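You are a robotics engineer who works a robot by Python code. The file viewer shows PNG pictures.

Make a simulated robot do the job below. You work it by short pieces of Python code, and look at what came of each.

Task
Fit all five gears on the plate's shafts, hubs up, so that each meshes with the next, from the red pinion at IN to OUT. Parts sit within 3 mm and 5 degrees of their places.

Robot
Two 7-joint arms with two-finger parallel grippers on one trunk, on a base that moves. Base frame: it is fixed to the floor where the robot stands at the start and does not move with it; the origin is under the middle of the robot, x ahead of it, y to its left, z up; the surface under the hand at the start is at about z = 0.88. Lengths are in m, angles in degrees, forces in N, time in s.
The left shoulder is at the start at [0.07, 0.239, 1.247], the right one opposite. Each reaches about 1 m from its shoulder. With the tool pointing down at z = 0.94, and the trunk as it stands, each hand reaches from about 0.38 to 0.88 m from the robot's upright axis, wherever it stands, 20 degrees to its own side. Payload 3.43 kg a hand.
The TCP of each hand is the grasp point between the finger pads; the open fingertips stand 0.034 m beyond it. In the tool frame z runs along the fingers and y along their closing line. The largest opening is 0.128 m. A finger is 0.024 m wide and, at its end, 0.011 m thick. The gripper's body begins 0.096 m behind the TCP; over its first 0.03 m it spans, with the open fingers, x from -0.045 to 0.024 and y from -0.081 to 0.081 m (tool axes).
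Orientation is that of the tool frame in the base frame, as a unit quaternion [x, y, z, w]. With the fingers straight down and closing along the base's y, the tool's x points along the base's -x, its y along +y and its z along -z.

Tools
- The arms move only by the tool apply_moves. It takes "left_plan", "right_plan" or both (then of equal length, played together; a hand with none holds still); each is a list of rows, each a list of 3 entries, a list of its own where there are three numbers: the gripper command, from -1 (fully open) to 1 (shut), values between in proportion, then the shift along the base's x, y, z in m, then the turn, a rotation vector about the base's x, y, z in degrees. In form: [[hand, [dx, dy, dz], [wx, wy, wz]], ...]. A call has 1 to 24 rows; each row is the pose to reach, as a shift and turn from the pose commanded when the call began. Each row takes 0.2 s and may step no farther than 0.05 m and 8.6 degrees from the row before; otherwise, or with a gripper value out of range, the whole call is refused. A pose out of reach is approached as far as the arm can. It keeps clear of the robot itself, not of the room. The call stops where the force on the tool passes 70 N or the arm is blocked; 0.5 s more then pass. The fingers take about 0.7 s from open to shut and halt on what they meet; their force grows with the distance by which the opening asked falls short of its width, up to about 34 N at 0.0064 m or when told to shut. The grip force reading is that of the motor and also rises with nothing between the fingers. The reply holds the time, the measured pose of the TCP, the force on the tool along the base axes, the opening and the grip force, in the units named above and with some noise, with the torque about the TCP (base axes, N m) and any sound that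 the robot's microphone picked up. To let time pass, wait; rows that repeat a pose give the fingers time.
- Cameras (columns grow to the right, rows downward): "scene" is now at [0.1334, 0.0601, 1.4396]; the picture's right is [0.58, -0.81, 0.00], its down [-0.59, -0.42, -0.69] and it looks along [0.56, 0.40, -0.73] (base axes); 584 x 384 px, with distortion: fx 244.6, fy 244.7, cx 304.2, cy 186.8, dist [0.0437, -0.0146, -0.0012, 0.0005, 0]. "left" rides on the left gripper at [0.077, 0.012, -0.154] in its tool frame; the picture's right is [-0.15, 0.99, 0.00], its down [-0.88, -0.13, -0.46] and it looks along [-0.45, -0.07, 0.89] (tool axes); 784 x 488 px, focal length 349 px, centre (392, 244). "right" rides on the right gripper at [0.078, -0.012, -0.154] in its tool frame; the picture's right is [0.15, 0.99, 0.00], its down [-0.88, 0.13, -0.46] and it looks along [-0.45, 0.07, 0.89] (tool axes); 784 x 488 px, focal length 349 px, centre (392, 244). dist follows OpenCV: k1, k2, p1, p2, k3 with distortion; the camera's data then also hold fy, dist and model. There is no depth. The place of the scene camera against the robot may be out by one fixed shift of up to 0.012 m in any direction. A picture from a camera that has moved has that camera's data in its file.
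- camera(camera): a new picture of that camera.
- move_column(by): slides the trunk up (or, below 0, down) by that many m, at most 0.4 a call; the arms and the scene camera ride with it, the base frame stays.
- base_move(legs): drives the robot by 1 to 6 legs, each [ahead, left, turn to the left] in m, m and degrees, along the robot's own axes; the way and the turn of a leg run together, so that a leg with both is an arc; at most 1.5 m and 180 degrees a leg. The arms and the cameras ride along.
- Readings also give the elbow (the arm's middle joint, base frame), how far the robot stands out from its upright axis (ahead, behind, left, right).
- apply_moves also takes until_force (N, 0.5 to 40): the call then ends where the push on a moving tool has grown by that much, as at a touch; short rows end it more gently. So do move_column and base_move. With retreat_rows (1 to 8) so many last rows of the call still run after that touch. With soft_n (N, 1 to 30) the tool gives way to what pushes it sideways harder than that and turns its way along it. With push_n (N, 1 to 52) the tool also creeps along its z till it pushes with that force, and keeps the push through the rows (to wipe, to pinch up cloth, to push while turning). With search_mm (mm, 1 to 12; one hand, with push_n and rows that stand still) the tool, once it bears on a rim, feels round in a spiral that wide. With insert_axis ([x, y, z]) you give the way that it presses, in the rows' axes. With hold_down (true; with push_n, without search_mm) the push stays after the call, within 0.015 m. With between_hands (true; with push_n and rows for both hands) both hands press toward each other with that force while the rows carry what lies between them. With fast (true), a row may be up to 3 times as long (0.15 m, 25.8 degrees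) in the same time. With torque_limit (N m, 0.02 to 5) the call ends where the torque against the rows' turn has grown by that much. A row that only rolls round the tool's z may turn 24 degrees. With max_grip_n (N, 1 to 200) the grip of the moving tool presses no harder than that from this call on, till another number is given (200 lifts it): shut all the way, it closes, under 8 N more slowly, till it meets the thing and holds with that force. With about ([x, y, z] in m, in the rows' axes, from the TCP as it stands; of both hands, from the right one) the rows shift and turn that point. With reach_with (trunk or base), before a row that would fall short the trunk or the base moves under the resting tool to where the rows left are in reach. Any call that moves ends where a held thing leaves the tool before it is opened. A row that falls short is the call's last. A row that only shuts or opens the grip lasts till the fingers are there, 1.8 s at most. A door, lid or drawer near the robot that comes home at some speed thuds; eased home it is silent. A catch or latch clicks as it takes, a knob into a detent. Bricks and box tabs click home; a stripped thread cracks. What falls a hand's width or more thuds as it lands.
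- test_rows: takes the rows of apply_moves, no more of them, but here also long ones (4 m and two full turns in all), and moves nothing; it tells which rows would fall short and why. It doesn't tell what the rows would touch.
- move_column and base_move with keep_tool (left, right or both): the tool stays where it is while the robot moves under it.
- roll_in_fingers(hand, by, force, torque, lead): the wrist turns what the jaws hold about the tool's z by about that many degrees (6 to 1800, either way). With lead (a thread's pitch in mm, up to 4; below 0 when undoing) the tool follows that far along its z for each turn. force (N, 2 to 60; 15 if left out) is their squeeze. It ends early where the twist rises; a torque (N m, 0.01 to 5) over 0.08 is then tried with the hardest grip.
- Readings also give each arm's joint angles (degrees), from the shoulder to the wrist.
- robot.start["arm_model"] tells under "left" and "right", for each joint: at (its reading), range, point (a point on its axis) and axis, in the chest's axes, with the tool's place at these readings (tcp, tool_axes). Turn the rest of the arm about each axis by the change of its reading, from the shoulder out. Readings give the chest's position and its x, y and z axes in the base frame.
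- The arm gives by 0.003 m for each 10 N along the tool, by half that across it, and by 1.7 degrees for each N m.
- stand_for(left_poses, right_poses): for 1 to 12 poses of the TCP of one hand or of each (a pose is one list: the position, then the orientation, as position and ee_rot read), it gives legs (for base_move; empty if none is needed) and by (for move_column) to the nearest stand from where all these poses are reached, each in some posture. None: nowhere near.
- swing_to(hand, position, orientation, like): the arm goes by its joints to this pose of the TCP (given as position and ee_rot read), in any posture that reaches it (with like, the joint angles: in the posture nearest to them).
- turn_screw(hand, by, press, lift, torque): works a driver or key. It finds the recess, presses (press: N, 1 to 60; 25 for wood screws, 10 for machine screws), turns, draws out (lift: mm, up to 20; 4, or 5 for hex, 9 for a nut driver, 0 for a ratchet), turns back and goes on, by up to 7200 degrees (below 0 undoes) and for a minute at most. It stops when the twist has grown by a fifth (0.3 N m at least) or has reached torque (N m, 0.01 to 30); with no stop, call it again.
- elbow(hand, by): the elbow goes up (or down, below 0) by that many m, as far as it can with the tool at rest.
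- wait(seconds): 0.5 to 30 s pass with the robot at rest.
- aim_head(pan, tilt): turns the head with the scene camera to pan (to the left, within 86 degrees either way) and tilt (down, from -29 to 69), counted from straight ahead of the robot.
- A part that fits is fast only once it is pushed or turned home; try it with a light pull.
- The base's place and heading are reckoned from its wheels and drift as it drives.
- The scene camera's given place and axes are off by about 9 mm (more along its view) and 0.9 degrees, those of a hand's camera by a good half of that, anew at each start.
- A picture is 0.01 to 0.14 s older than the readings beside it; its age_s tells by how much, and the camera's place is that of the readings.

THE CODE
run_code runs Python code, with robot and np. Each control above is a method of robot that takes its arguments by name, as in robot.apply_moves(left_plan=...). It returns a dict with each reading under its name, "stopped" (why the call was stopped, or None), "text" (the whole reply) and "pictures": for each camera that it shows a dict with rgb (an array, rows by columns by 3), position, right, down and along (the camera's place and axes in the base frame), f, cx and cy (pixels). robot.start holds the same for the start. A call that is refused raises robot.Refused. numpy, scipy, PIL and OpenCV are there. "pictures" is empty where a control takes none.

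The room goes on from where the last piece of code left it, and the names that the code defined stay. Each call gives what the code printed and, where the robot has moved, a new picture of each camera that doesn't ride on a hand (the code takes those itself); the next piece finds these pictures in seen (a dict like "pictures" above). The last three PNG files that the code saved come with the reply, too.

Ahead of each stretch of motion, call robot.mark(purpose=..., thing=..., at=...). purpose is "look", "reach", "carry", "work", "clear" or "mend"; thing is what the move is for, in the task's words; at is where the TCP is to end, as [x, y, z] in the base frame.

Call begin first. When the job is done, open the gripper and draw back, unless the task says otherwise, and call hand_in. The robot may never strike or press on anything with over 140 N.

Request:
begin()

```text
The code runs in /workdir/runs/start0.
clock: 0.0
left_position: [0.3763, 0.5438, 1.1992]
left_ee_rot: [0.0, 1.0, 0.0, 0.0]
left_wrist_force: [-0.4, -0.6, 0.0]
left_torque: [0.02, 0.01, -0.01]
left_width: 0.128
left_finger_force: 0.1
left_joint angles: [18.4, 113.2, -6.6, 115.9, 115.4, -91.6, 21.1]
left_elbow: [0.0482, 0.6359, 1.4173]
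right_position: [0.4352, 0.0788, 1.1775]
right_ee_rot: [0.0, 1.0, -0.001, -0.001]
right_wrist_force: [0.1, -0.3, 0.5]
right_torque: [-0.02, 0.01, 0.01]
right_width: 0.1282
right_finger_force: 0.0
right_joint angles: [91.1, 1.5, -63.5, 107.9, -80.3, 114.7, -71.2]
right_elbow: [0.4994, -0.2225, 1.2716]
trunk travel left (down, up): [-0.727, 0.213]
robot x, y, heading: [0.0014, 0.0014, 0.1]
stands out: [0.569, 0.299, 0.72, 0.309]
chest position: [0.003, 0.0023, 1.2461]
chest axes: [[1.0, 0.0, -0.003], [0.0, 1.0, -0.0023], [0.003, 0.0023, 1.0]]
head pan, tilt: [35.7, 46.3]
at 0 s; pictures: scene
```

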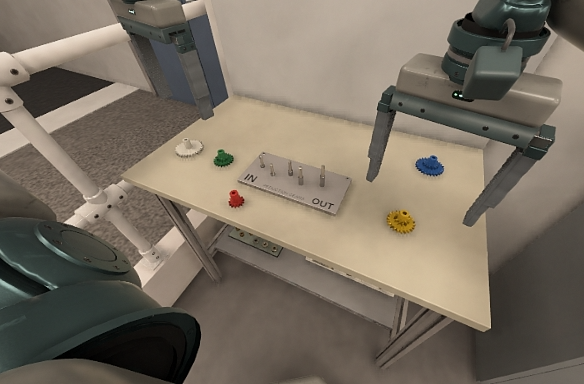

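```python
from PIL import Image
import cv2
print(robot.start.keys())
print(robot.start['arm_model'])
P={}
for c in ['scene','left','right']:
    r=robot.camera(camera=c)
    p=r['pictures'][c]; P[c]=p
    print(c,{k:v for k,v in p.items() if k!='rgb'},p['rgb'].shape)
Image.fromarray(P['scene']['rgb'][110:260,150:470]).resize((1600,750),Image.LANCZOS).save('s.png')
Image.fromarray(P['left']['rgb']).save('l.png')
Image.fromarray(P['right']['rgb']).save('r.png')
```

```text
dict_keys(['stopped', 'text', 'clock', 'left_position', 'left_ee_rot', 'left_wrist_force', 'left_torque', 'left_width', 'left_finger_force', 'left_joint angles', 'left_elbow', 'right_position', 'right_ee_rot', 'right_wrist_force', 'right_torque', 'right_width', 'right_finger_force', 'right_joint angles', 'right_elbow', 'trunk travel left (down, up)', 'robot x, y, heading', 'stands out', 'chest position', 'chest axes', 'head pan, tilt', 'pictures', 'arm_model'])
{'left': {'at': [18.42, 113.25, -6.59, 115.85, 115.36, -91.58, 21.1], 'range': [[-66.0, 170.0], [-23.0, 147.0], [-147.0, 147.0], [2.0, 144.0], [-164.0, 164.0], [-115.0, 115.0], [-172.0, 172.0]], 'point': [[0.0663, 0.1604, 0.0009], [0.0663, 0.2366, 0.0011], [0.0501, 0.3545, 0.0495], [0.0442, 0.6313, 0.1694], [0.1548, 0.6201, 0.1868], [0.3683, 0.5377, 0.1939], [0.3685, 0.5379, 0.1389]], 'axis': [[0.0, -1.0, -0.0023], [0.9478, -0.0007, 0.3188], [0.1258, -0.9179, -0.3763], [0.1821, 0.3942, -0.9008], [-0.9325, 0.3599, -0.031], [-0.3599, -0.933, -0.0056], [-0.0052, -0.004, 1.0]], 'slides': [False, False, False, False, False, False, False], 'tcp': [0.3695, 0.5387, -0.0421], 'tool_axes': [[-1.0, -0.0001, -0.0052], [-0.0001, 1.0, 0.004], [0.0052, 0.004, -1.0]]}, 'right': {'at': [91.12, 1.49, -63.49, 107.87, -80.27, 114.75, -71.24], 'range': [[-66.0, 170.0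], [-23.0, 147.0], [-147.0, 147.0], [2.0, 144.0], [-164.0, 164.0], [-115.0, 115.0], [-172.0, 172.0]], 'point': [[0.0663, -0.1662, 0.0002], [0.0663, -0.2423, 0.0], [0.1947, -0.2457, 0.0029], [0.4949, -0.2243, 0.0243], [0.4944, -0.1237, 0.0747], [0.4271, 0.0727, 0.1709], [0.4273, 0.0729, 0.1159]], 'axis': [[0.0, -1.0, -0.0023], [0.0225, 0.0023, -0.9997], [0.9994, -0.0261, 0.0224], [-0.0318, -0.4483, 0.8933], [-0.294, 0.8584, 0.4203], [-0.9469, -0.3215, -0.0058], [0.0048, 0.0036, -1.0]], 'slides': [False, False, False, False, False, False, False], 'tcp': [0.4282, 0.0736, -0.065], 'tool_axes': [[-1.0, 0.0001, -0.0048], [0.0001, 1.0, 0.0036], [0.0048, 0.0036, -1.0]]}}
scene {'position': array([0.1334, 0.0601, 1.4396]), 'right': array([ 5.832e-01, -8.124e-01,  1.000e-04]), 'down': array([-0.5893, -0.4231, -0.6883]), 'along': array([ 0.5592,  0.4013, -0.7255]), 'f': 244.6, 'cx': 304.2, 'cy': 186.8, 'fy': 244.7, 'dist': array([ 0.0437, -0.0146, -0.0012,  0.0005,  0.    ]), 'model': 'radial', 'age_s': 0.034} (384, 584, 3)
left {'position': array([0.2971, 0.5563, 1.3548]), 'right': array([ 0.147 ,  0.9891, -0.0014]), 'down': array([ 0.8814, -0.1303,  0.454 ]), 'along': array([ 0.4488, -0.068 , -0.891 ]), 'f': 349.0, 'cx': 392.0, 'cy': 244.0, 'age_s': 0.032} (488, 784, 3)
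right {'position': array([0.3587, 0.0681, 1.3317]), 'right': array([-0.1458,  0.9893,  0.0011]), 'down': array([0.882 , 0.1295, 0.4532]), 'along': array([ 0.4482,  0.0671, -0.8914]), 'f': 349.0, 'cx': 392.0, 'cy': 244.0, 'age_s': 0.04} (488, 784, 3)
at 0 s; pictures: s.png, l.png, r.png
```

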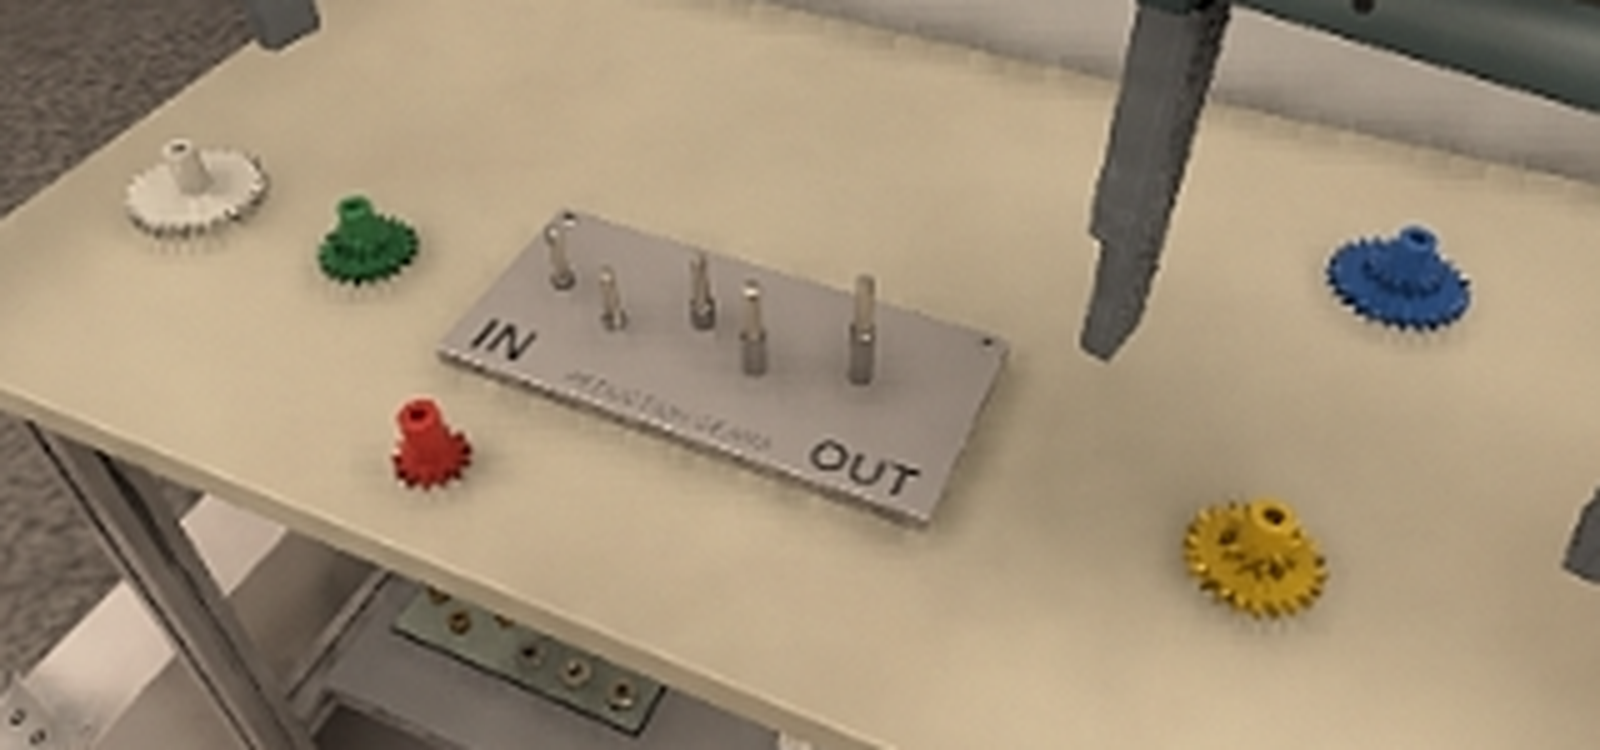

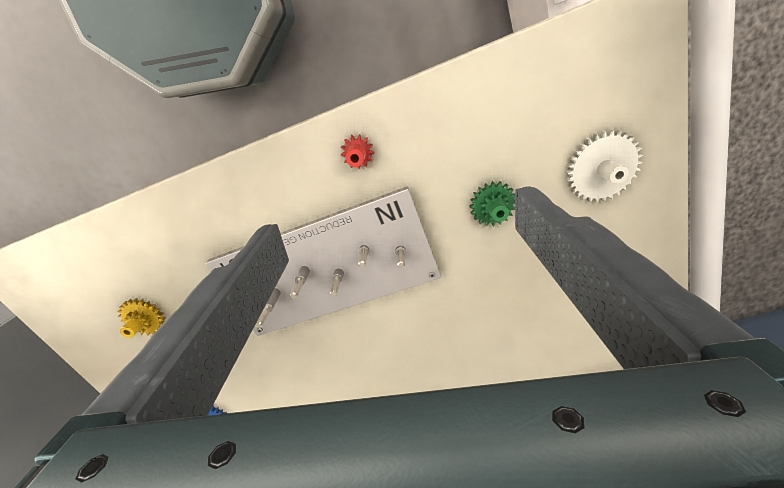

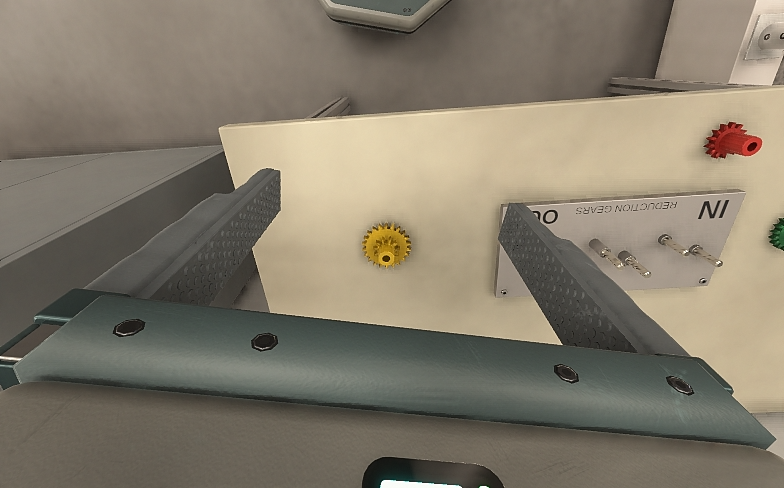

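```python
def crop(p,x0,y0,x1,y1,s,name=None,grid=None):
    im=Image.fromarray(p['rgb'][y0:y1,x0:x1]).resize(((x1-x0)*s,(y1-y0)*s),Image.BICUBIC)
    if grid:
        from PIL import ImageDraw
        d=ImageDraw.Draw(im)
        for x in range((x0//grid+1)*grid,x1,grid):
            X=(x-x0+0.5)*s; d.line([(X,0),(X,8)],fill=(0,0,255)); d.text((X+2,8),str(x),fill=(0,0,255))
        for y in range((y0//grid+1)*grid,y1,grid):
            Y=(y-y0+0.5)*s; d.line([(0,Y),(8,Y)],fill=(0,0,255)); d.text((10,Y-4),str(y),fill=(0,0,255))
    if name: im.save(name)
    return im
def avgpic(c,n=8):
    ps=[robot.camera(camera=c)['pictures'][c] for i in range(n)]
    p=dict(ps[-1]); p['rgb']=np.clip(np.mean([q['rgb'].astype(float) for q in ps],0)+.5,0,255).astype(np.uint8)
    for k in ['position','right','down','along']:
        p[k]=np.mean([q[k] for q in ps],0)
    return p
for c in P: P[c]=avgpic(c)
print(robot.camera(camera='left')['text'])
crop(P['left'],240,180,450,345,7,'a.png',10)
crop(P['left'],460,115,660,240,7,'b.png',10)
crop(P['right'],560,110,784,300,6,'c.png',10)
```

```text
taken
at 0 s; pictures: a.png, b.png, c.png
```

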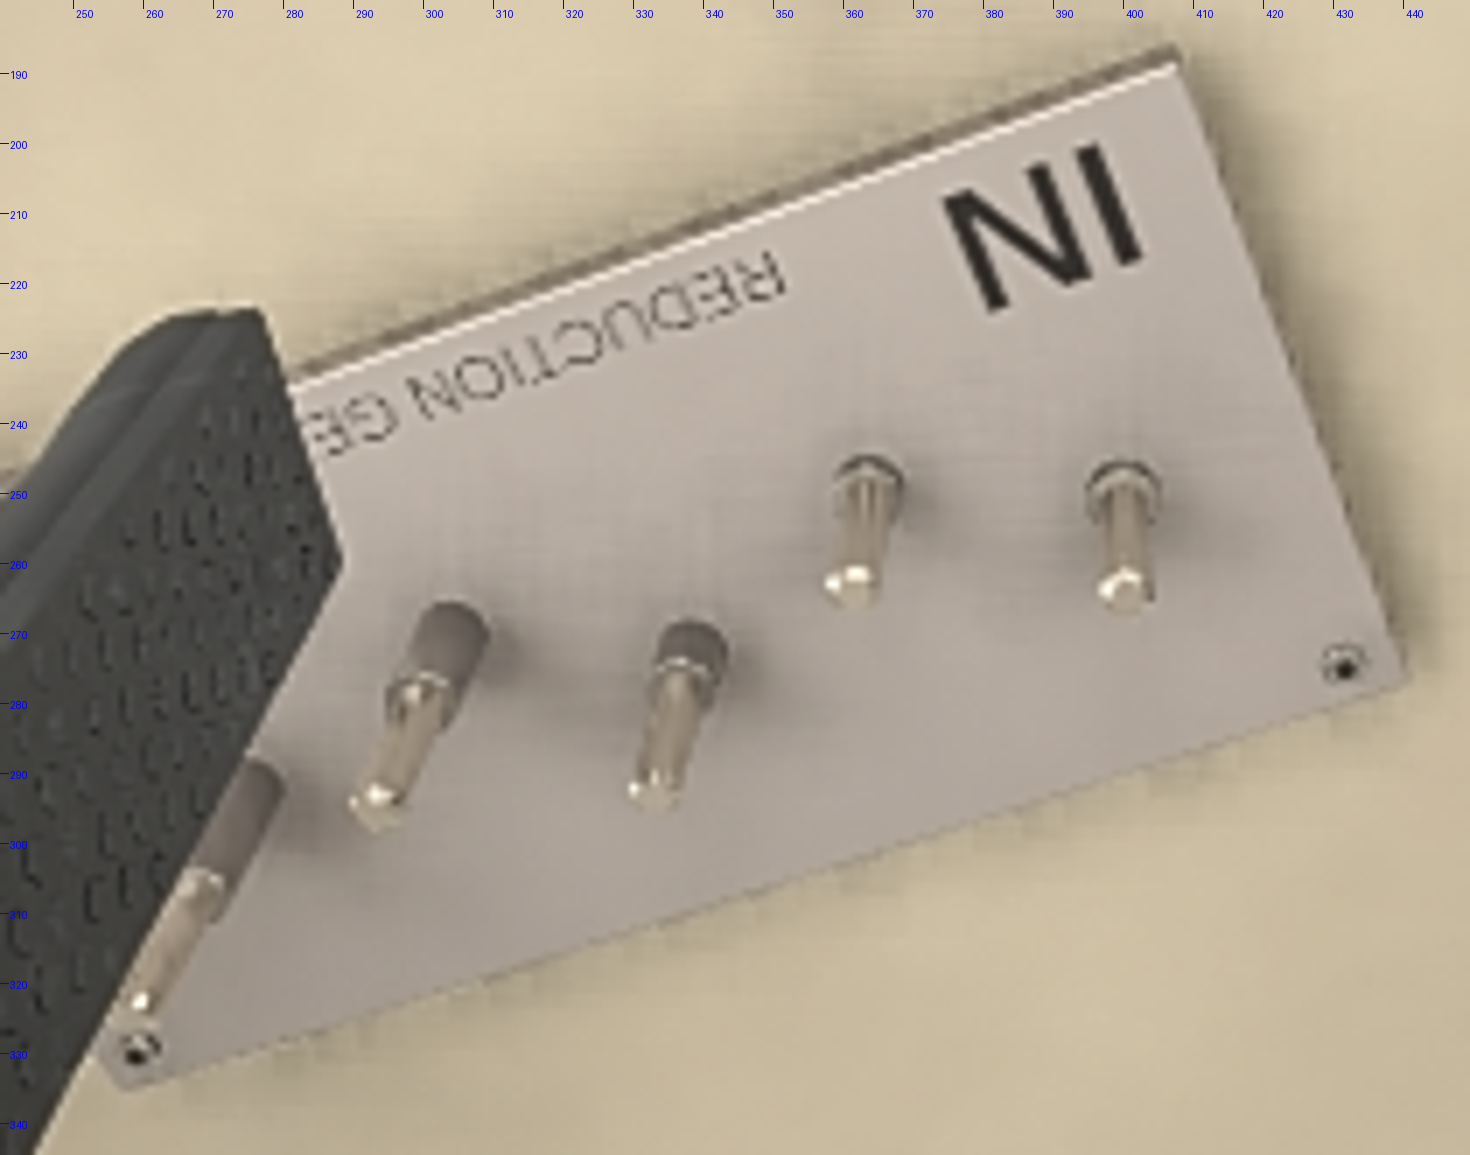

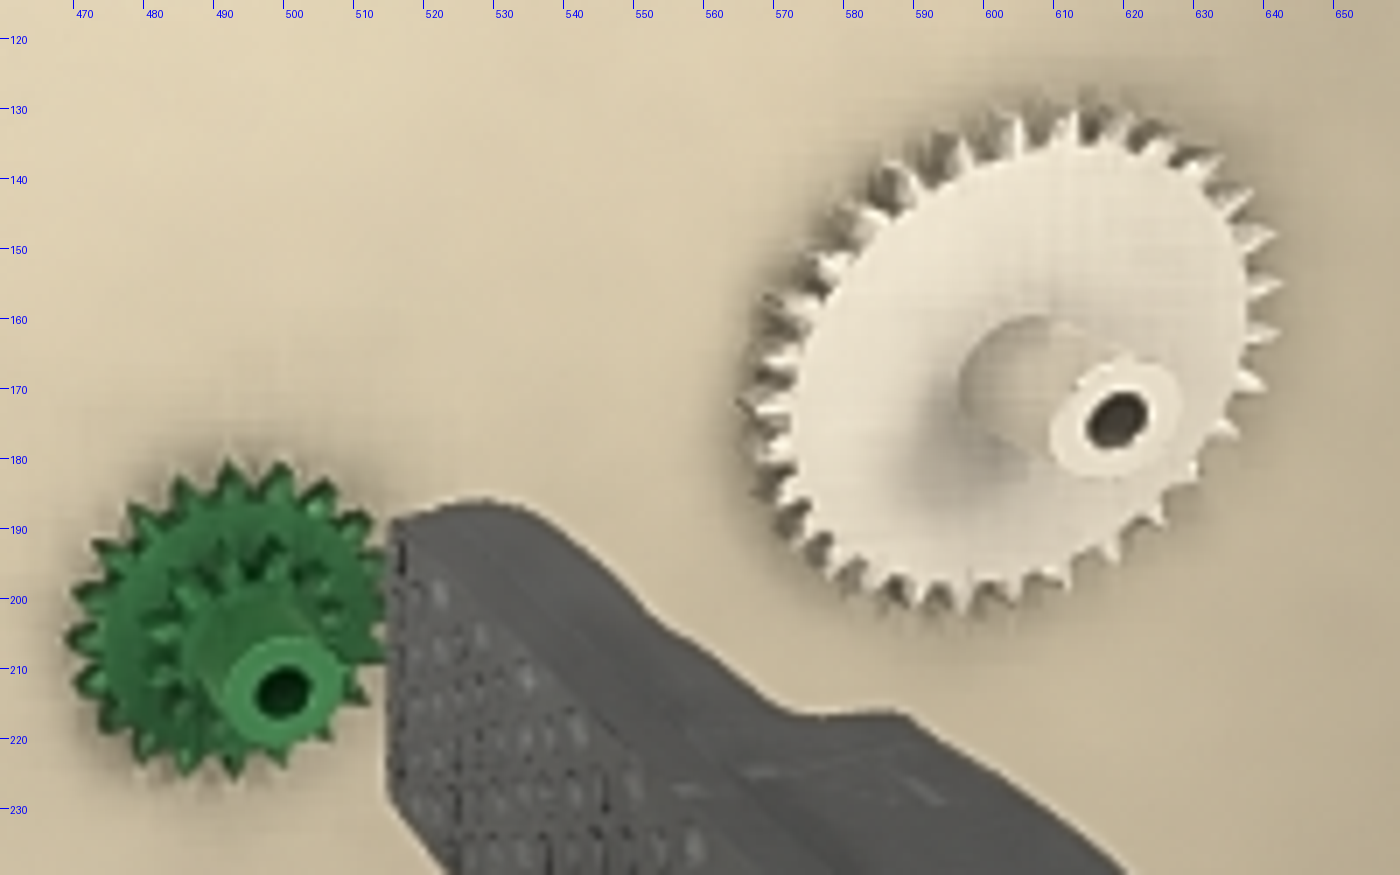

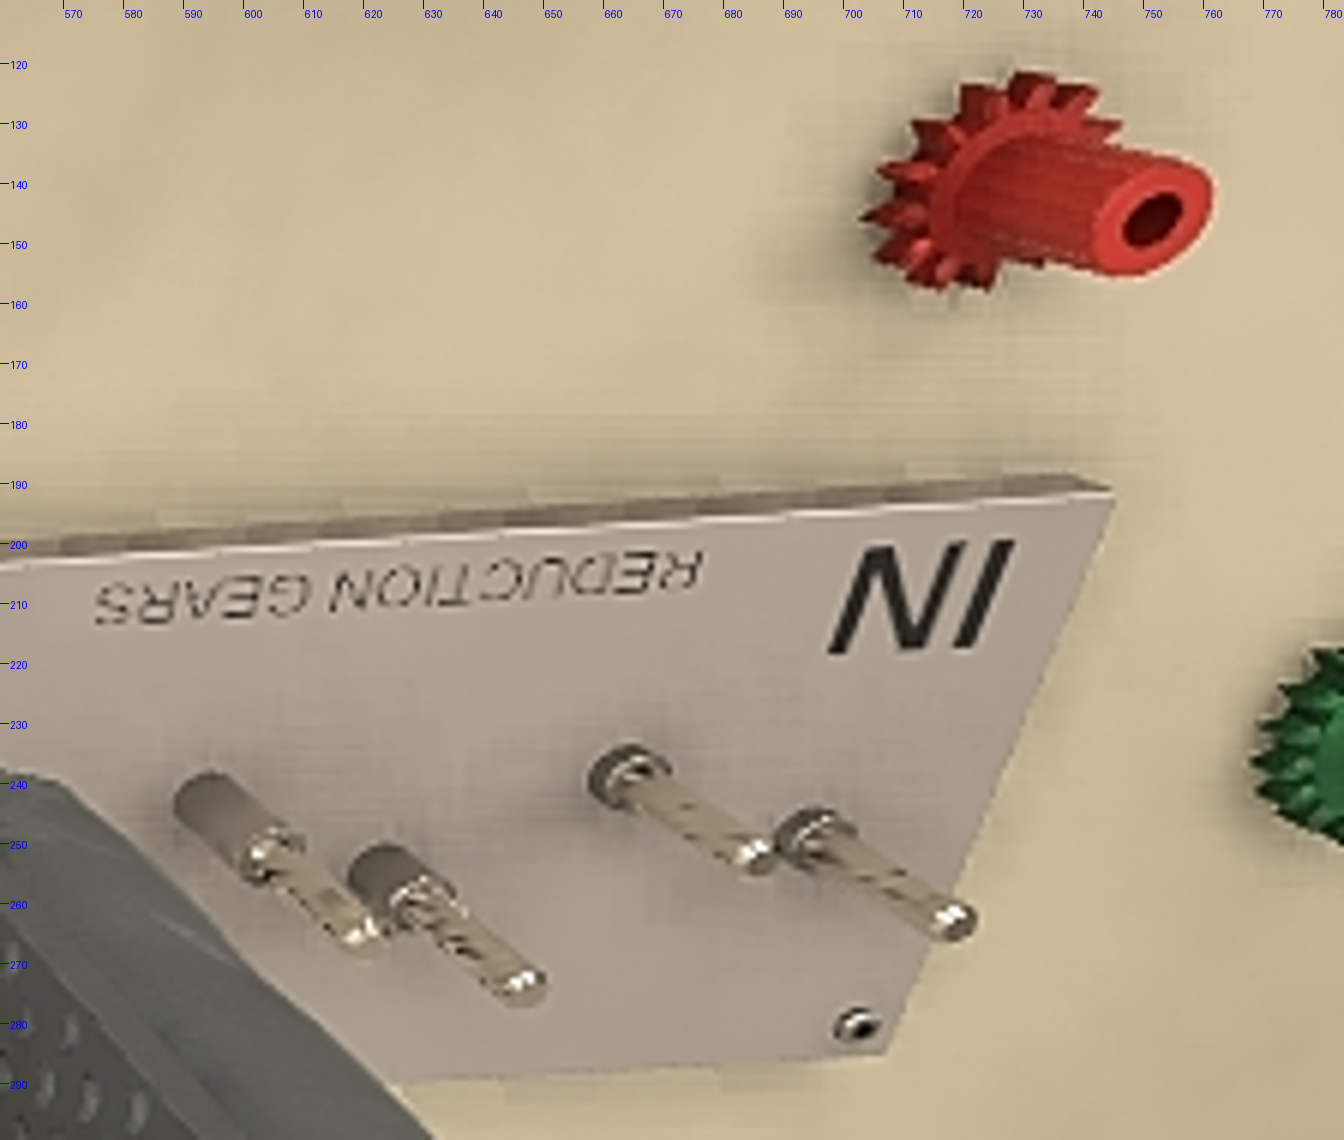

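```python
def ray(p,u,v):
    if 'dist' in p:
        K=np.array([[p['f'],0,p['cx']],[0,p['fy'],p['cy']],[0,0,1]])
        x,y=cv2.undistortPoints(np.array([[[u,v]]],float),K,p['dist'])[0,0]
    else:
        x,y=(u-p['cx'])/p['f'],(v-p['cy'])/p['f']
    d=p['along']+x*p['right']+y*p['down']; return d/np.linalg.norm(d)
def onz(p,u,v,z):
    d=ray(p,u,v); return p['position']+d*(z-p['position'][2])/d[2]
def proj(p,X):
    X=np.atleast_2d(X)-p['position']; x=X@p['right']/(X@p['along']); y=X@p['down']/(X@p['along'])
    if 'dist' in p:
        k1,k2,p1,p2,k3=p['dist']; r2=x*x+y*y; f=1+k1*r2+k2*r2*r2+k3*r2**3
        x,y=x*f+2*p1*x*y+p2*(r2+2*x*x),y*f+p1*(r2+2*y*y)+2*p2*x*y
    return np.stack([p['cx']+p['f']*x,p['cy']+p.get('fy',p['f'])*y],-1)
def tri(obs):
    A=np.zeros((3,3));b=np.zeros(3)
    for p,u,v in obs:
        d=ray(p,u,v);M=np.eye(3)-np.outer(d,d);A+=M;b+=M@p['position']
    X=np.linalg.solve(A,b)
    return X,[np.round(proj(p,X)[0]-[u,v],1) for p,u,v in obs]
np.set_printoptions(precision=4,suppress=True,linewidth=160)
L,Rr,S=P['left'],P['right'],P['scene']
fa=lambda x,y:(L,240+x/7-.5,180+y/7-.5)
fc=lambda x,y:(Rr,560+x/6-.5,110+y/6-.5)
for n,a,c in [('tip1',(1126,590),(952,920)),('tip2',(852,585),(755,855)),('tip3',(655,790),(522,985)),('tip4',(378,805),(360,935)),
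 ('col1',(1124,497),(822,840)),('col2',(868,492),(635,779)),('col3',(682,690),(420,903)),('col4',(420,705),(270,857)),('screw',(1343,665),(857,1026)),('cornerIN',(1178,68),(1115,494)),('cornerB',(1410,682),(885,1052))]:
    print(n,*tri([fa(*a),fc(*c)]))
crop(P['right'],350,210,420,280,14,'a.png',10)
crop(P['left'],330,125,390,180,14,'b.png',10)
crop(P['scene'],375,140,455,245,10,'c.png',10)
```

```text
tip1 [0.5316 0.5306 0.9354] [array([-1.4, -5.5]), array([0.2, 5.9])]
tip2 [0.5222 0.4776 0.9364] [array([-1.4, -5.5]), array([0. , 5.9])]
tip3 [0.5552 0.4325 0.9487] [array([-1.3, -5.8]), array([0.3, 6.4])]
tip4 [0.5429 0.3822 0.9605] [array([-1.4, -6. ]), array([0.2, 6.7])]
col1 [0.5313 0.5309 0.8976] [array([-1.3, -5. ]), array([-0. ,  5.4])]
col2 [0.5221 0.478  0.8985] [array([-1.3, -4.9]), array([-0.1,  5.3])]
col3 [0.5554 0.4326 0.912 ] [array([-1.3, -5.3]), array([0.1, 5.8])]
col4 [0.5428 0.3821 0.9259] [array([-1.3, -5.4]), array([0., 6.])]
screw [0.581  0.5726 0.894 ] [array([-1.3, -5.2]), array([0.4, 5.5])]
cornerIN [0.443  0.5541 0.8909] [array([-1.3, -4.8]), array([-0.8,  5.1])]
cornerB [0.5887 0.5869 0.8917] [array([-1.4, -5.4]), array([0.5, 5.6])]
at 0 s; pictures: a.png, b.png, c.png
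```

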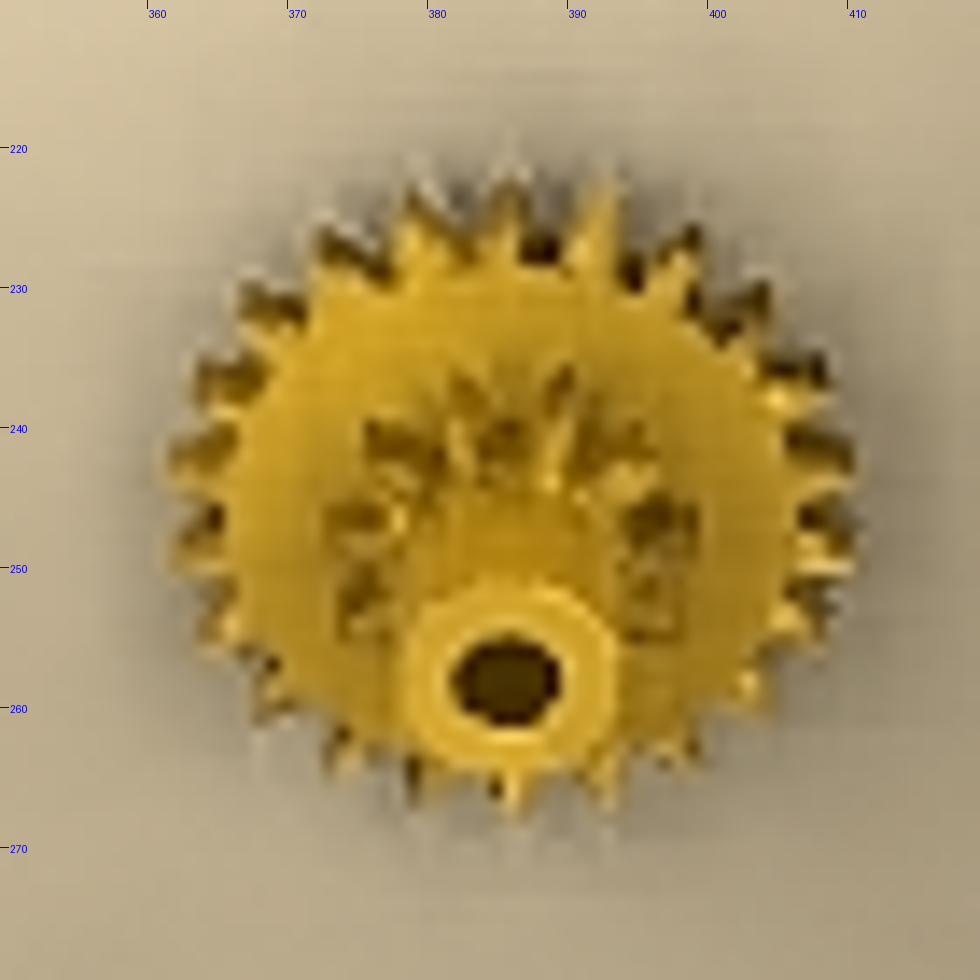

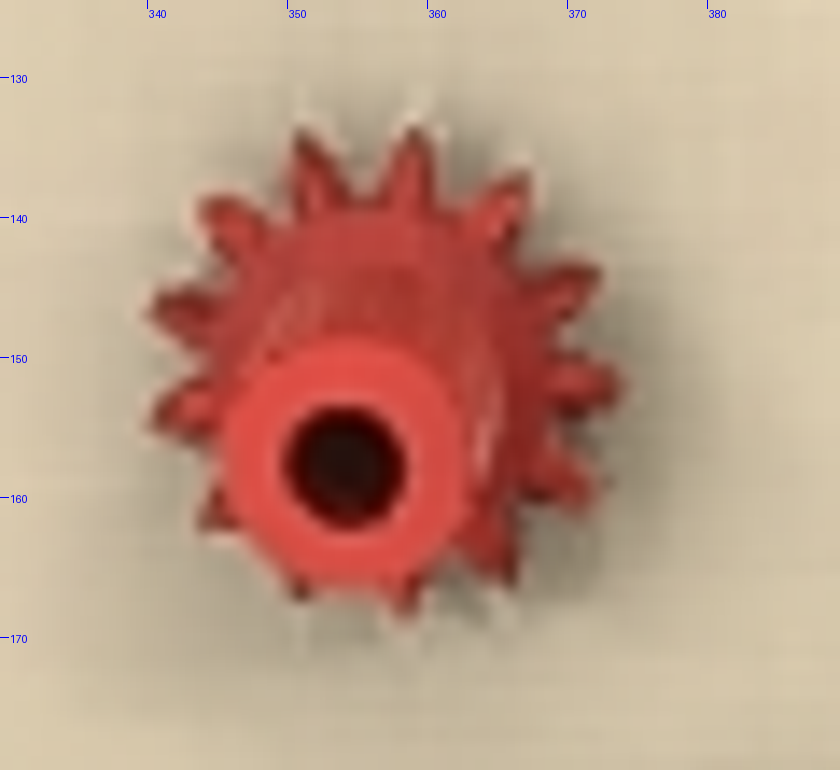

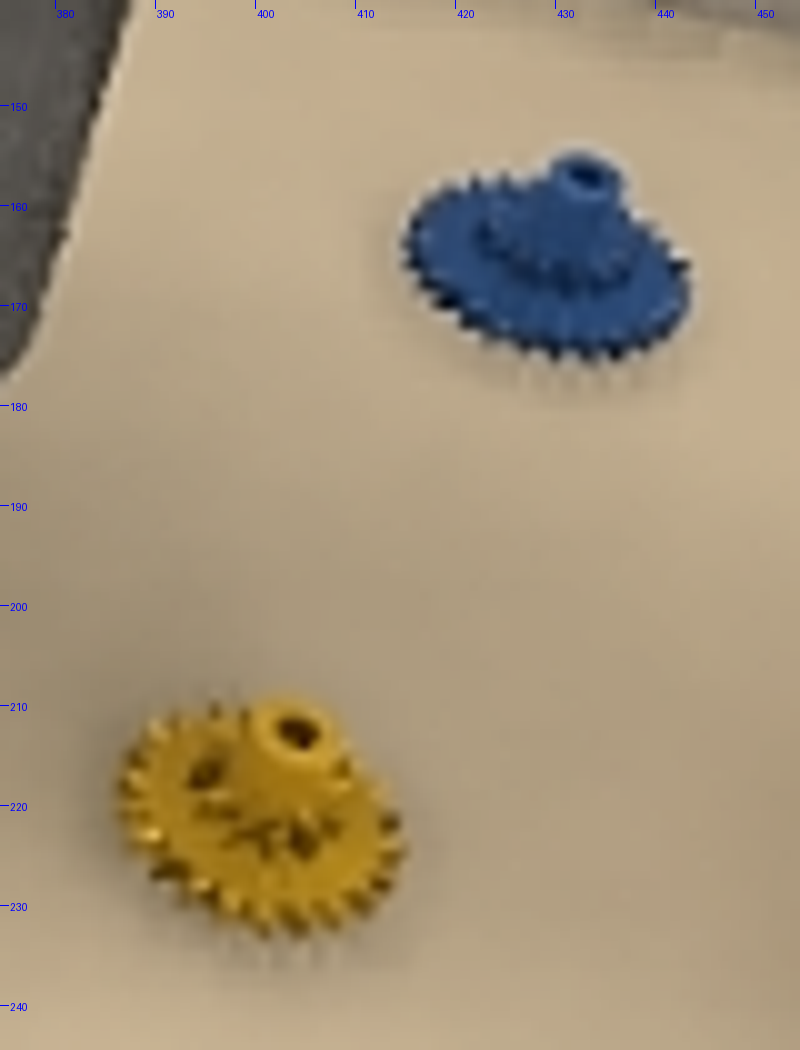

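```python
crop(P['scene'],222,145,358,220,11,'a.png',10)
crop(P['left'],100,200,300,420,6,'b.png',10)
crop(P['scene'],165,130,245,175,14,'c.png',10)
rs=[robot.camera(camera='left') for i in range(5)]
for r in rs: print(r.keys(), r['pictures']['left']['position'], r['pictures']['left']['along'])
```

```text
dict_keys(['stopped', 'text', 'taken', 'pictures']) [0.2971 0.5563 1.3548] [ 0.4488 -0.068  -0.891 ]
dict_keys(['stopped', 'text', 'taken', 'pictures']) [0.2971 0.5563 1.3548] [ 0.4488 -0.068  -0.891 ]
dict_keys(['stopped', 'text', 'taken', 'pictures']) [0.2971 0.5563 1.3548] [ 0.4488 -0.068  -0.891 ]
dict_keys(['stopped', 'text', 'taken', 'pictures']) [0.2971 0.5563 1.3548] [ 0.4488 -0.068  -0.891 ]
dict_keys(['stopped', 'text', 'taken', 'pictures']) [0.2971 0.5563 1.3548] [ 0.4488 -0.068  -0.891 ]
at 0 s; pictures: a.png, b.png, c.png
```

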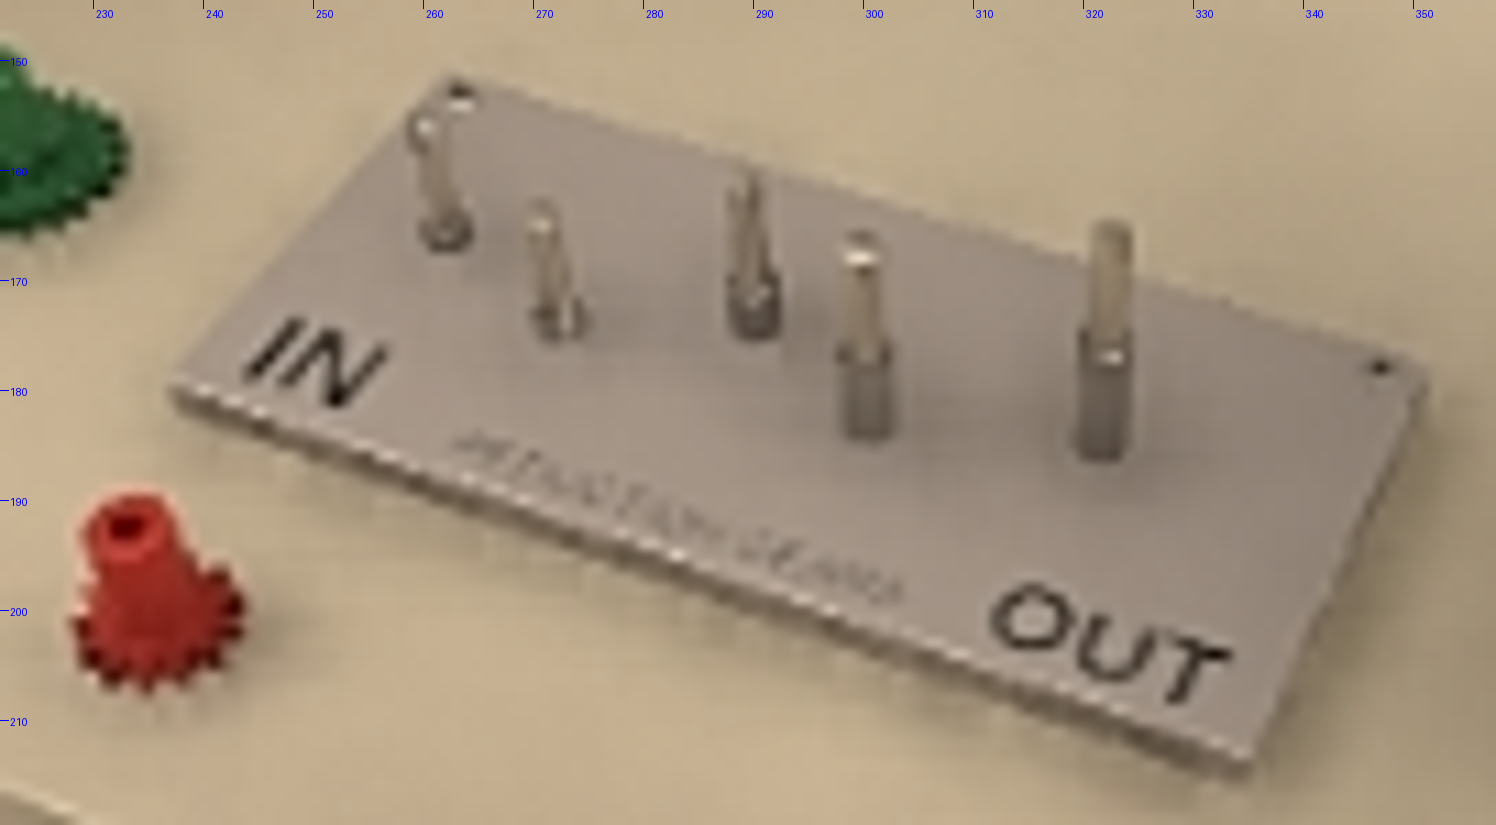

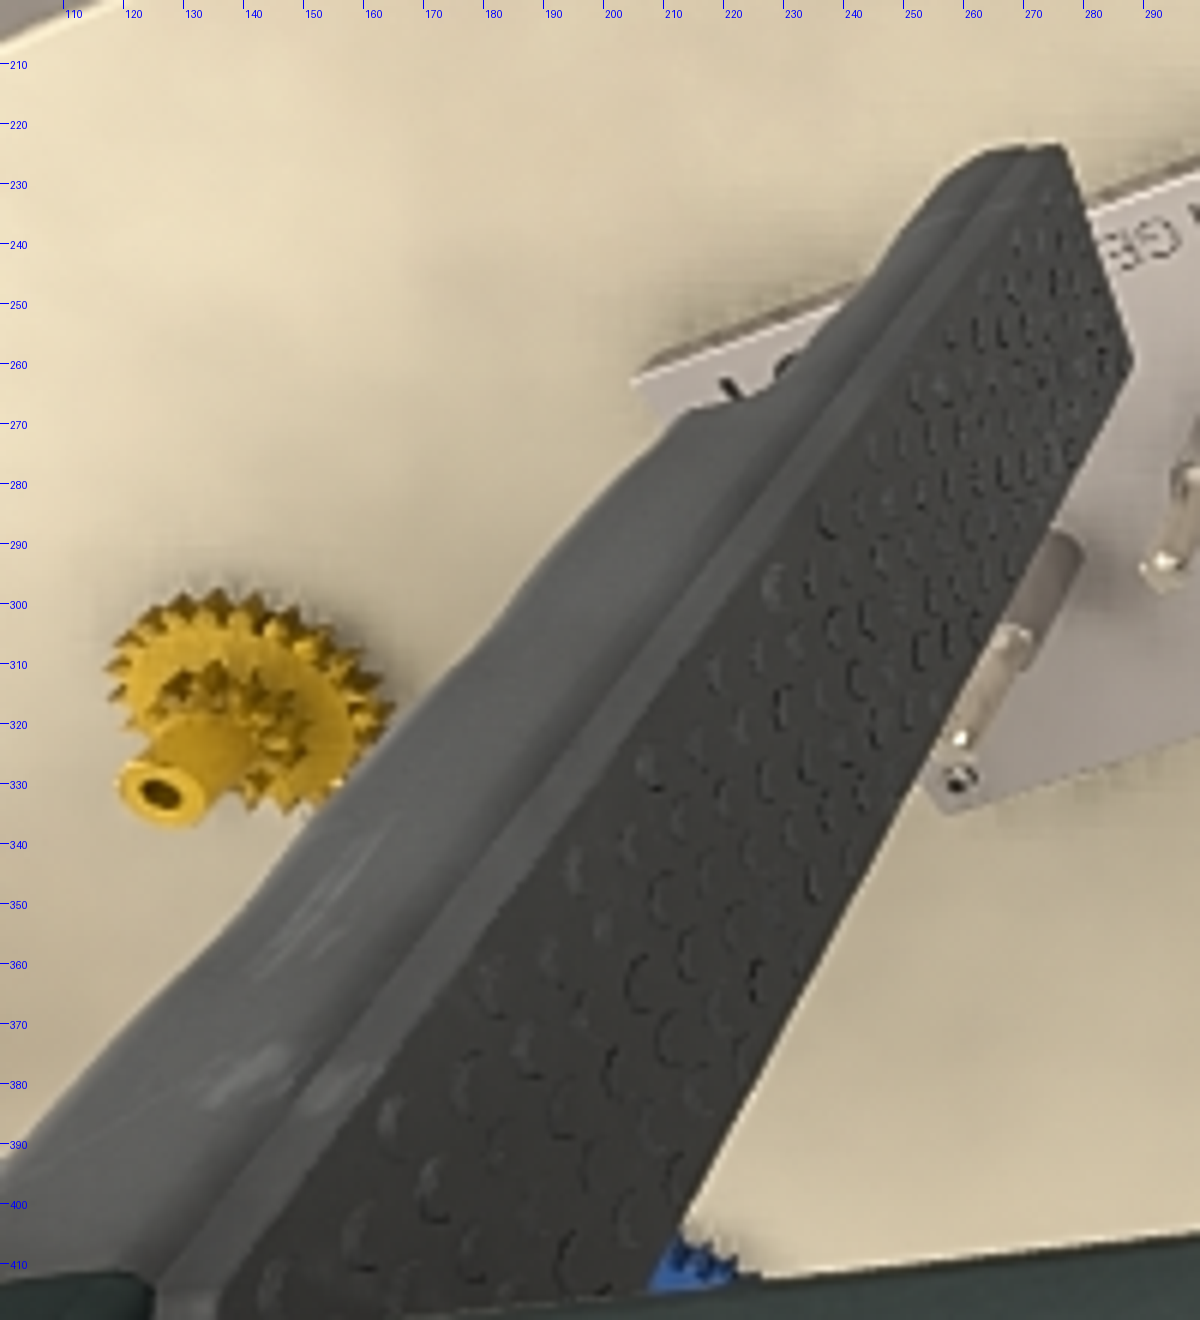

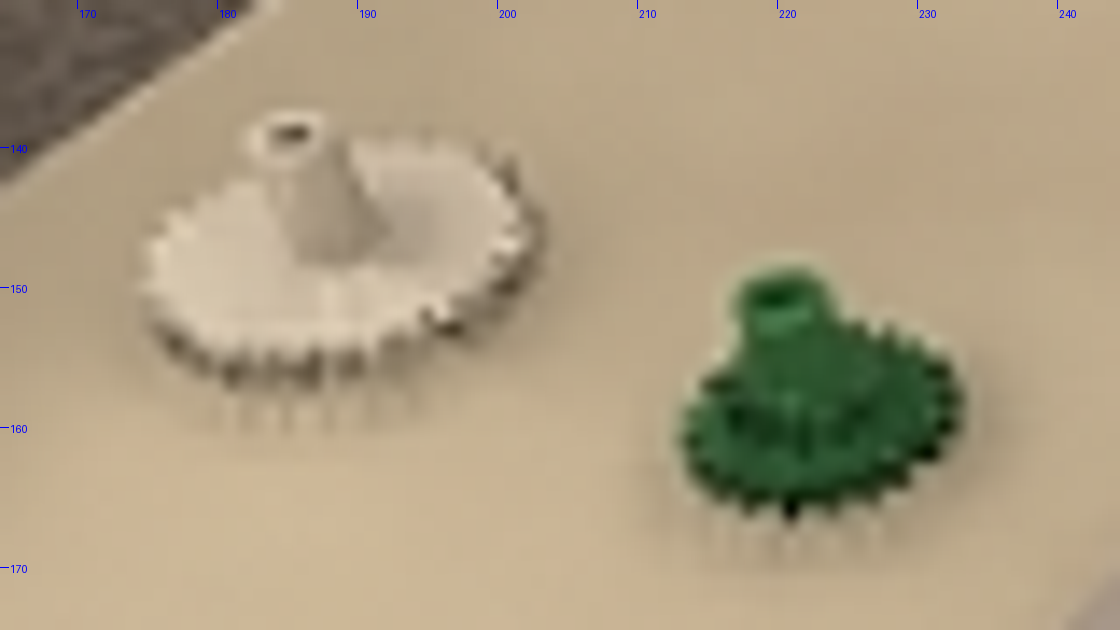

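```python
from scipy.optimize import least_squares
from scipy.spatial.transform import Rotation as Rot
def corr(p,e):
    q=dict(p); M=np.stack([p['right'],p['down'],p['along']],1)
    U,_,Vt=np.linalg.svd(M); M=U@Vt
    q['position']=p['position']+M@e[:3]; M2=M@Rot.from_rotvec(e[3:6]).as_matrix()
    q['right'],q['down'],q['along']=M2.T; return q
def px(x0,y0,s): return lambda x,y:(x0+x/s-.5,y0+y/s-.5)
la=px(240,180,7); lb=px(460,115,7); lc=px(330,125,14); ld=px(100,200,6)
ra=px(560,110,6); rb=px(350,210,14)
sa=px(222,145,11); sb=px(165,130,14); sc=px(375,140,10)
V={'L0':('left',L),'R0':('right',Rr),'S0':('scene',S)}
OBS={'L0':dict(tip1=la(1126,590),tip2=la(852,585),tip3=la(655,790),tip4=la(378,805),tip5=la(140,1005),col1=la(1124,497),col2=la(868,492),col3=la(682,690),col4=la(420,705),col5=la(195,897),scrA=la(1343,665),scrB=la(139,1050),cIN=la(1178,68),cB=la(1410,682),cC=la(128,1092),cOUT=ld(630,382),red=lc(345,467),green=lb(284,692),white=lb(1117,419),yellow=ld(161,794)),
'R0':dict(tip1=ra(952,920),tip2=ra(755,855),tip3=ra(522,985),tip4=ra(360,935),col1=ra(822,840),col2=ra(635,779),col3=ra(420,903),col4=ra(270,857),scrA=ra(857,1026),cIN=ra(1115,494),cB=ra(885,1052),red=ra(1152,220),yellow=rb(507,683),scrB=(503,292)),
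'S0':dict(tip1=sa(427,128),tip2=sa(542,215),tip3=sa(746,182),tip4=sa(861,248),tip5=sa(1112,235),col1=sa(445,222),col2=sa(560,313),col3=sa(754,283),col4=sa(865,352),col5=sa(1105,345),scrA=sa(460,94),scrB=sa(1380,368),cIN=sa(165,380),cOUT=sa(1252,757),cC=sa(1435,362),cB=sa(447,68),red=sa(125,525),white=sb(290,133),green=sb(776,296),yellow=sc(297,731),blue=sc(585,175))}
cams=['left','right','scene']
gn=['red','green','white','yellow','blue']; pn=['scrA','scrB','cIN','cB','cC','cOUT']
def unpack(x):
    E={c:x[6*i:6*i+6] for i,c in enumerate(cams)}; k=18; X={}
    zp,zs,zc,dz,ln,zh,w=x[k:k+7];k+=7
    for i in range(5):
        z=zc+dz*max(0,i-1)
        X['col%d'%(i+1)]=np.r_[x[k:k+2],z];X['tip%d'%(i+1)]=np.r_[x[k:k+2],z+ln];k+=2
    for n in pn: X[n]=np.r_[x[k:k+2],zs if n[0]=='s' else zp];k+=2
    for n in gn: X[n]=np.r_[x[k:k+2],zh];k+=2
    return E,X,w
x0=np.r_[np.zeros(18),.89,.892,.895,.013,.037,.925,.012,np.tile([.54,.45],16)]
st=robot.start
def toolpose(r,h): return np.array(r[h+'_position']),Rot.from_quat(r[h+'_ee_rot']).as_matrix()
FT={'left':[((1,-1),la(262,310)),((-1,-1),la(343,562)),((1,1),lb(388,522)),((-1,1),lb(388,795))]}
def res(x,ft=True):
    E,X,w=unpack(x); r=[]
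    for v,(c,p) in V.items():
        q=corr(p,E[c])
        for n,uv in OBS[v].items(): r+=list((proj(q,X[n])[0]-uv)/0.4)
    for c in cams:
        s=1 if c=='scene' else .55
        r+=list(E[c][:3]/(.007*s))+list(E[c][3:]/np.radians(.8*s))
    if ft:
        t,M=toolpose(st,'left'); q=corr(L,E['left'])
        for (a,b),uv in FT['left']: r+=list((proj(q,t+M@[a*w,b*.064,.034])[0]-uv)/2.)
    r.append((w-.012)/.002)
    return np.array(r)
for ft in [False,True]:
    s=least_squares(res,x0,args=(ft,),x_scale=.01); E,X,w=unpack(s.x)
    print(ft,s.cost,len(s.fun),w)
    for c in cams: print(c,E[c][:3],np.degrees(E[c][3:]))
    for n in X: print(n,X[n])
    print([np.linalg.norm(X['tip%d'%i][:2]-X['tip%d'%(i+1)][:2]) for i in range(1,5)])
    t,M=toolpose(st,'left'); q=corr(L,E['left'])
    for (a,b),uv in FT['left']: print(proj(q,t+M@[a*w,b*.064,.034])[0],proj(L,t+M@[a*w,b*.064,.034])[0],np.array(uv))
```

```text
False 21.951012673605497 129 0.012
left [ 0.0008 -0.0054  0.003 ] [ 0.1717 -0.0093  0.4718]
right [-0.0023  0.0041 -0.0071] [-0.2811  0.1005  0.3005]
scene [0.0025 0.0009 0.0132] [-0.3878 -1.3135 -0.2995]
col1 [0.5307 0.5332 0.9017]
tip1 [0.5307 0.5332 0.9383]
col2 [0.5215 0.4808 0.9017]
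tip2 [0.5215 0.4808 0.9383]
col3 [0.555  0.4355 0.9131]
tip3 [0.555  0.4355 0.9497]
col4 [0.5427 0.3855 0.9245]
tip4 [0.5427 0.3855 0.9611]
col5 [0.5745 0.3307 0.936 ]
tip5 [0.5745 0.3307 0.9725]
scrA [0.5805 0.5745 0.8975]
scrB [0.6428 0.2816 0.8975]
cIN [0.442  0.5571 0.8955]
cB [0.5882 0.5885 0.8955]
cC [0.6562 0.2736 0.8955]
cOUT [0.5089 0.2408 0.8955]
red [0.3836 0.4981 0.9249]
green [0.4837 0.6718 0.9249]
white [0.4544 0.8186 0.9249]
yellow [0.5934 0.0927 0.9249]
blue [0.8537 0.1031 0.9249]
[np.float64(0.05318477703618912), np.float64(0.0563955008529651), np.float64(0.05150291627312274), np.float64(0.06326458322540379)]
[276.8754 226.1398] [280.0673 215.163 ] [276.9286 223.7857]
[288.7847 261.8613] [291.3983 250.9344] [288.5    259.7857]
[500.7664 193.1843] [500.9917 184.1199] [514.9286 189.0714]
[501.3951 232.164 ] [501.2694 223.0204] [514.9286 228.0714]
True 28.657001095169893 137 0.011506681967283564
left [-0.0022 -0.0046  0.012 ] [ 0.0369 -0.1876  0.5174]
right [-0.0031  0.0045 -0.0023] [-0.2611 -0.1569  0.3569]
scene [0.0038 0.0016 0.0189] [-0.5036 -1.048  -0.2563]
col1 [0.5336 0.528  0.8986]
tip1 [0.5336 0.528  0.935 ]
col2 [0.5244 0.4761 0.8986]
tip2 [0.5244 0.4761 0.935 ]
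col3 [0.5576 0.4311 0.91  ]
tip3 [0.5576 0.4311 0.9463]
col4 [0.5454 0.3815 0.9213]
tip4 [0.5454 0.3815 0.9577]
col5 [0.5768 0.3271 0.9327]
tip5 [0.5768 0.3271 0.9691]
scrA [0.5832 0.5688 0.8944]
scrB [0.645  0.2779 0.8944]
cIN [0.4457 0.5519 0.8925]
cB [0.5909 0.5826 0.8925]
cC [0.6583 0.2698 0.8925]
cOUT [0.5118 0.2378 0.8925]
red [0.3875 0.4936 0.9218]
green [0.487  0.6653 0.9218]
white [0.4581 0.8103 0.9218]
yellow [0.5956 0.09   0.9218]
blue [0.8551 0.0995 0.9218]
[np.float64(0.052690272684285444), np.float64(0.055977999187639495), np.float64(0.051052924209838764), np.float64(0.0628567895025756)]
[278.4503 223.874 ] [280.3122 215.9362] [276.9286 223.7857]
[290.4004 259.7185] [291.1769 250.2352] [288.5    259.7857]
[513.0905 188.9889] [500.9977 184.9626] [514.9286 189.0714]
[513.1338 228.37  ] [501.2639 222.2617] [514.9286 228.0714]
at 0 s; pictures: none, as the robot has not moved
```

```python
from PIL import ImageDraw
def rect(p,c,z,half=.055,n=550):
    g=np.linspace(-half,half,n); xx,yy=np.meshgrid(g,-g)   # picture right=+x, up=+y
    uv=proj(p,np.stack([c[0]+xx.ravel(),c[1]+yy.ravel(),np.full(xx.size,z)],1)).astype(np.float32)
    return cv2.remap(p['rgb'],uv[:,0].reshape(n,n),uv[:,1].reshape(n,n),cv2.INTER_CUBIC)
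def gam(a,g=.6): return (255*(a/255.)**g).astype(np.uint8)
Lc,Rc,Sc=corr(L,E['left']),corr(Rr,E['right']),corr(S,E['scene'])
def rings(a,half,rs):
    a=a.copy(); n=a.shape[0]
    for r in rs: cv2.circle(a,(n//2,n//2),int(r/half*n/2),(0,255,255),1)
    return a
zt=.882
ims=[rings(gam(rect(Lc,X['red'],zt+.008)),.055,[.0225]),rings(gam(rect(Lc,X['green'],zt+.008)),.055,[.033]),rings(rect(Lc,X['white'],zt+.008),.055,[.048]),
rings(rect(Rc,X['yellow'],zt+.008),.055,[.036]),rings(gam(rect(Sc,X['blue'],zt+.008)),.055,[.0435]),rings(gam(rect(Lc,X['green'],zt+.018)),.055,[.021])]
Image.fromarray(np.vstack([np.hstack(ims[:3]),np.hstack(ims[3:])])).save('a.png')
def q_yaw(a): return (Rot.from_euler('z',a,degrees=True)*Rot.from_quat([0,1,0,0])).as_quat()
for n in gn+['tip1','tip2','tip3','tip5']:
    for h in ['left','right']:
        r=robot.stand_for(**{h+'_poses':[list(X[n]+[0,0,.018])+list(q_yaw(0))]})
        print(n,h,r['text'])
```

```text
red left legs: []
by: 0.0
red right legs: [[0.0, 0.225, 0.0]]
by: 0.0
green left legs: []
by: 0.0
green right legs: [[0.075, 0.45, 0.0]]
by: 0.0
white left legs: [[0.075, 0.075, 0.0]]
by: 0.0
white right legs: [[0.075, 0.525, 0.0]]
by: 0.0
yellow left legs: []
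by: 0.0
yellow right legs: [[0.0, 0.075, 0.0]]
by: 0.0
blue left legs: [[0.15, 0.0, 0.0], [0.0, 0.0, -15.0]]
by: 0.0
blue right legs: [[0.15, 0.15, 0.0], [0.0, 0.0, 15.0]]
by: 0.0
tip1 left legs: []
by: 0.0
tip1 right legs: [[0.075, 0.3, 0.0]]
by: 0.0
tip2 left legs: []
by: 0.0
tip2 right legs: [[0.15, 0.225, 0.0]]
by: 0.0
tip3 left legs: []
by: 0.0
tip3 right legs: [[0.075, 0.225, 0.0]]
by: 0.0
tip5 left legs: []
by: 0.0
tip5 right legs: [[0.15, 0.075, 0.0]]
by: 0.0
at 0 s; pictures: scene, a.png
```

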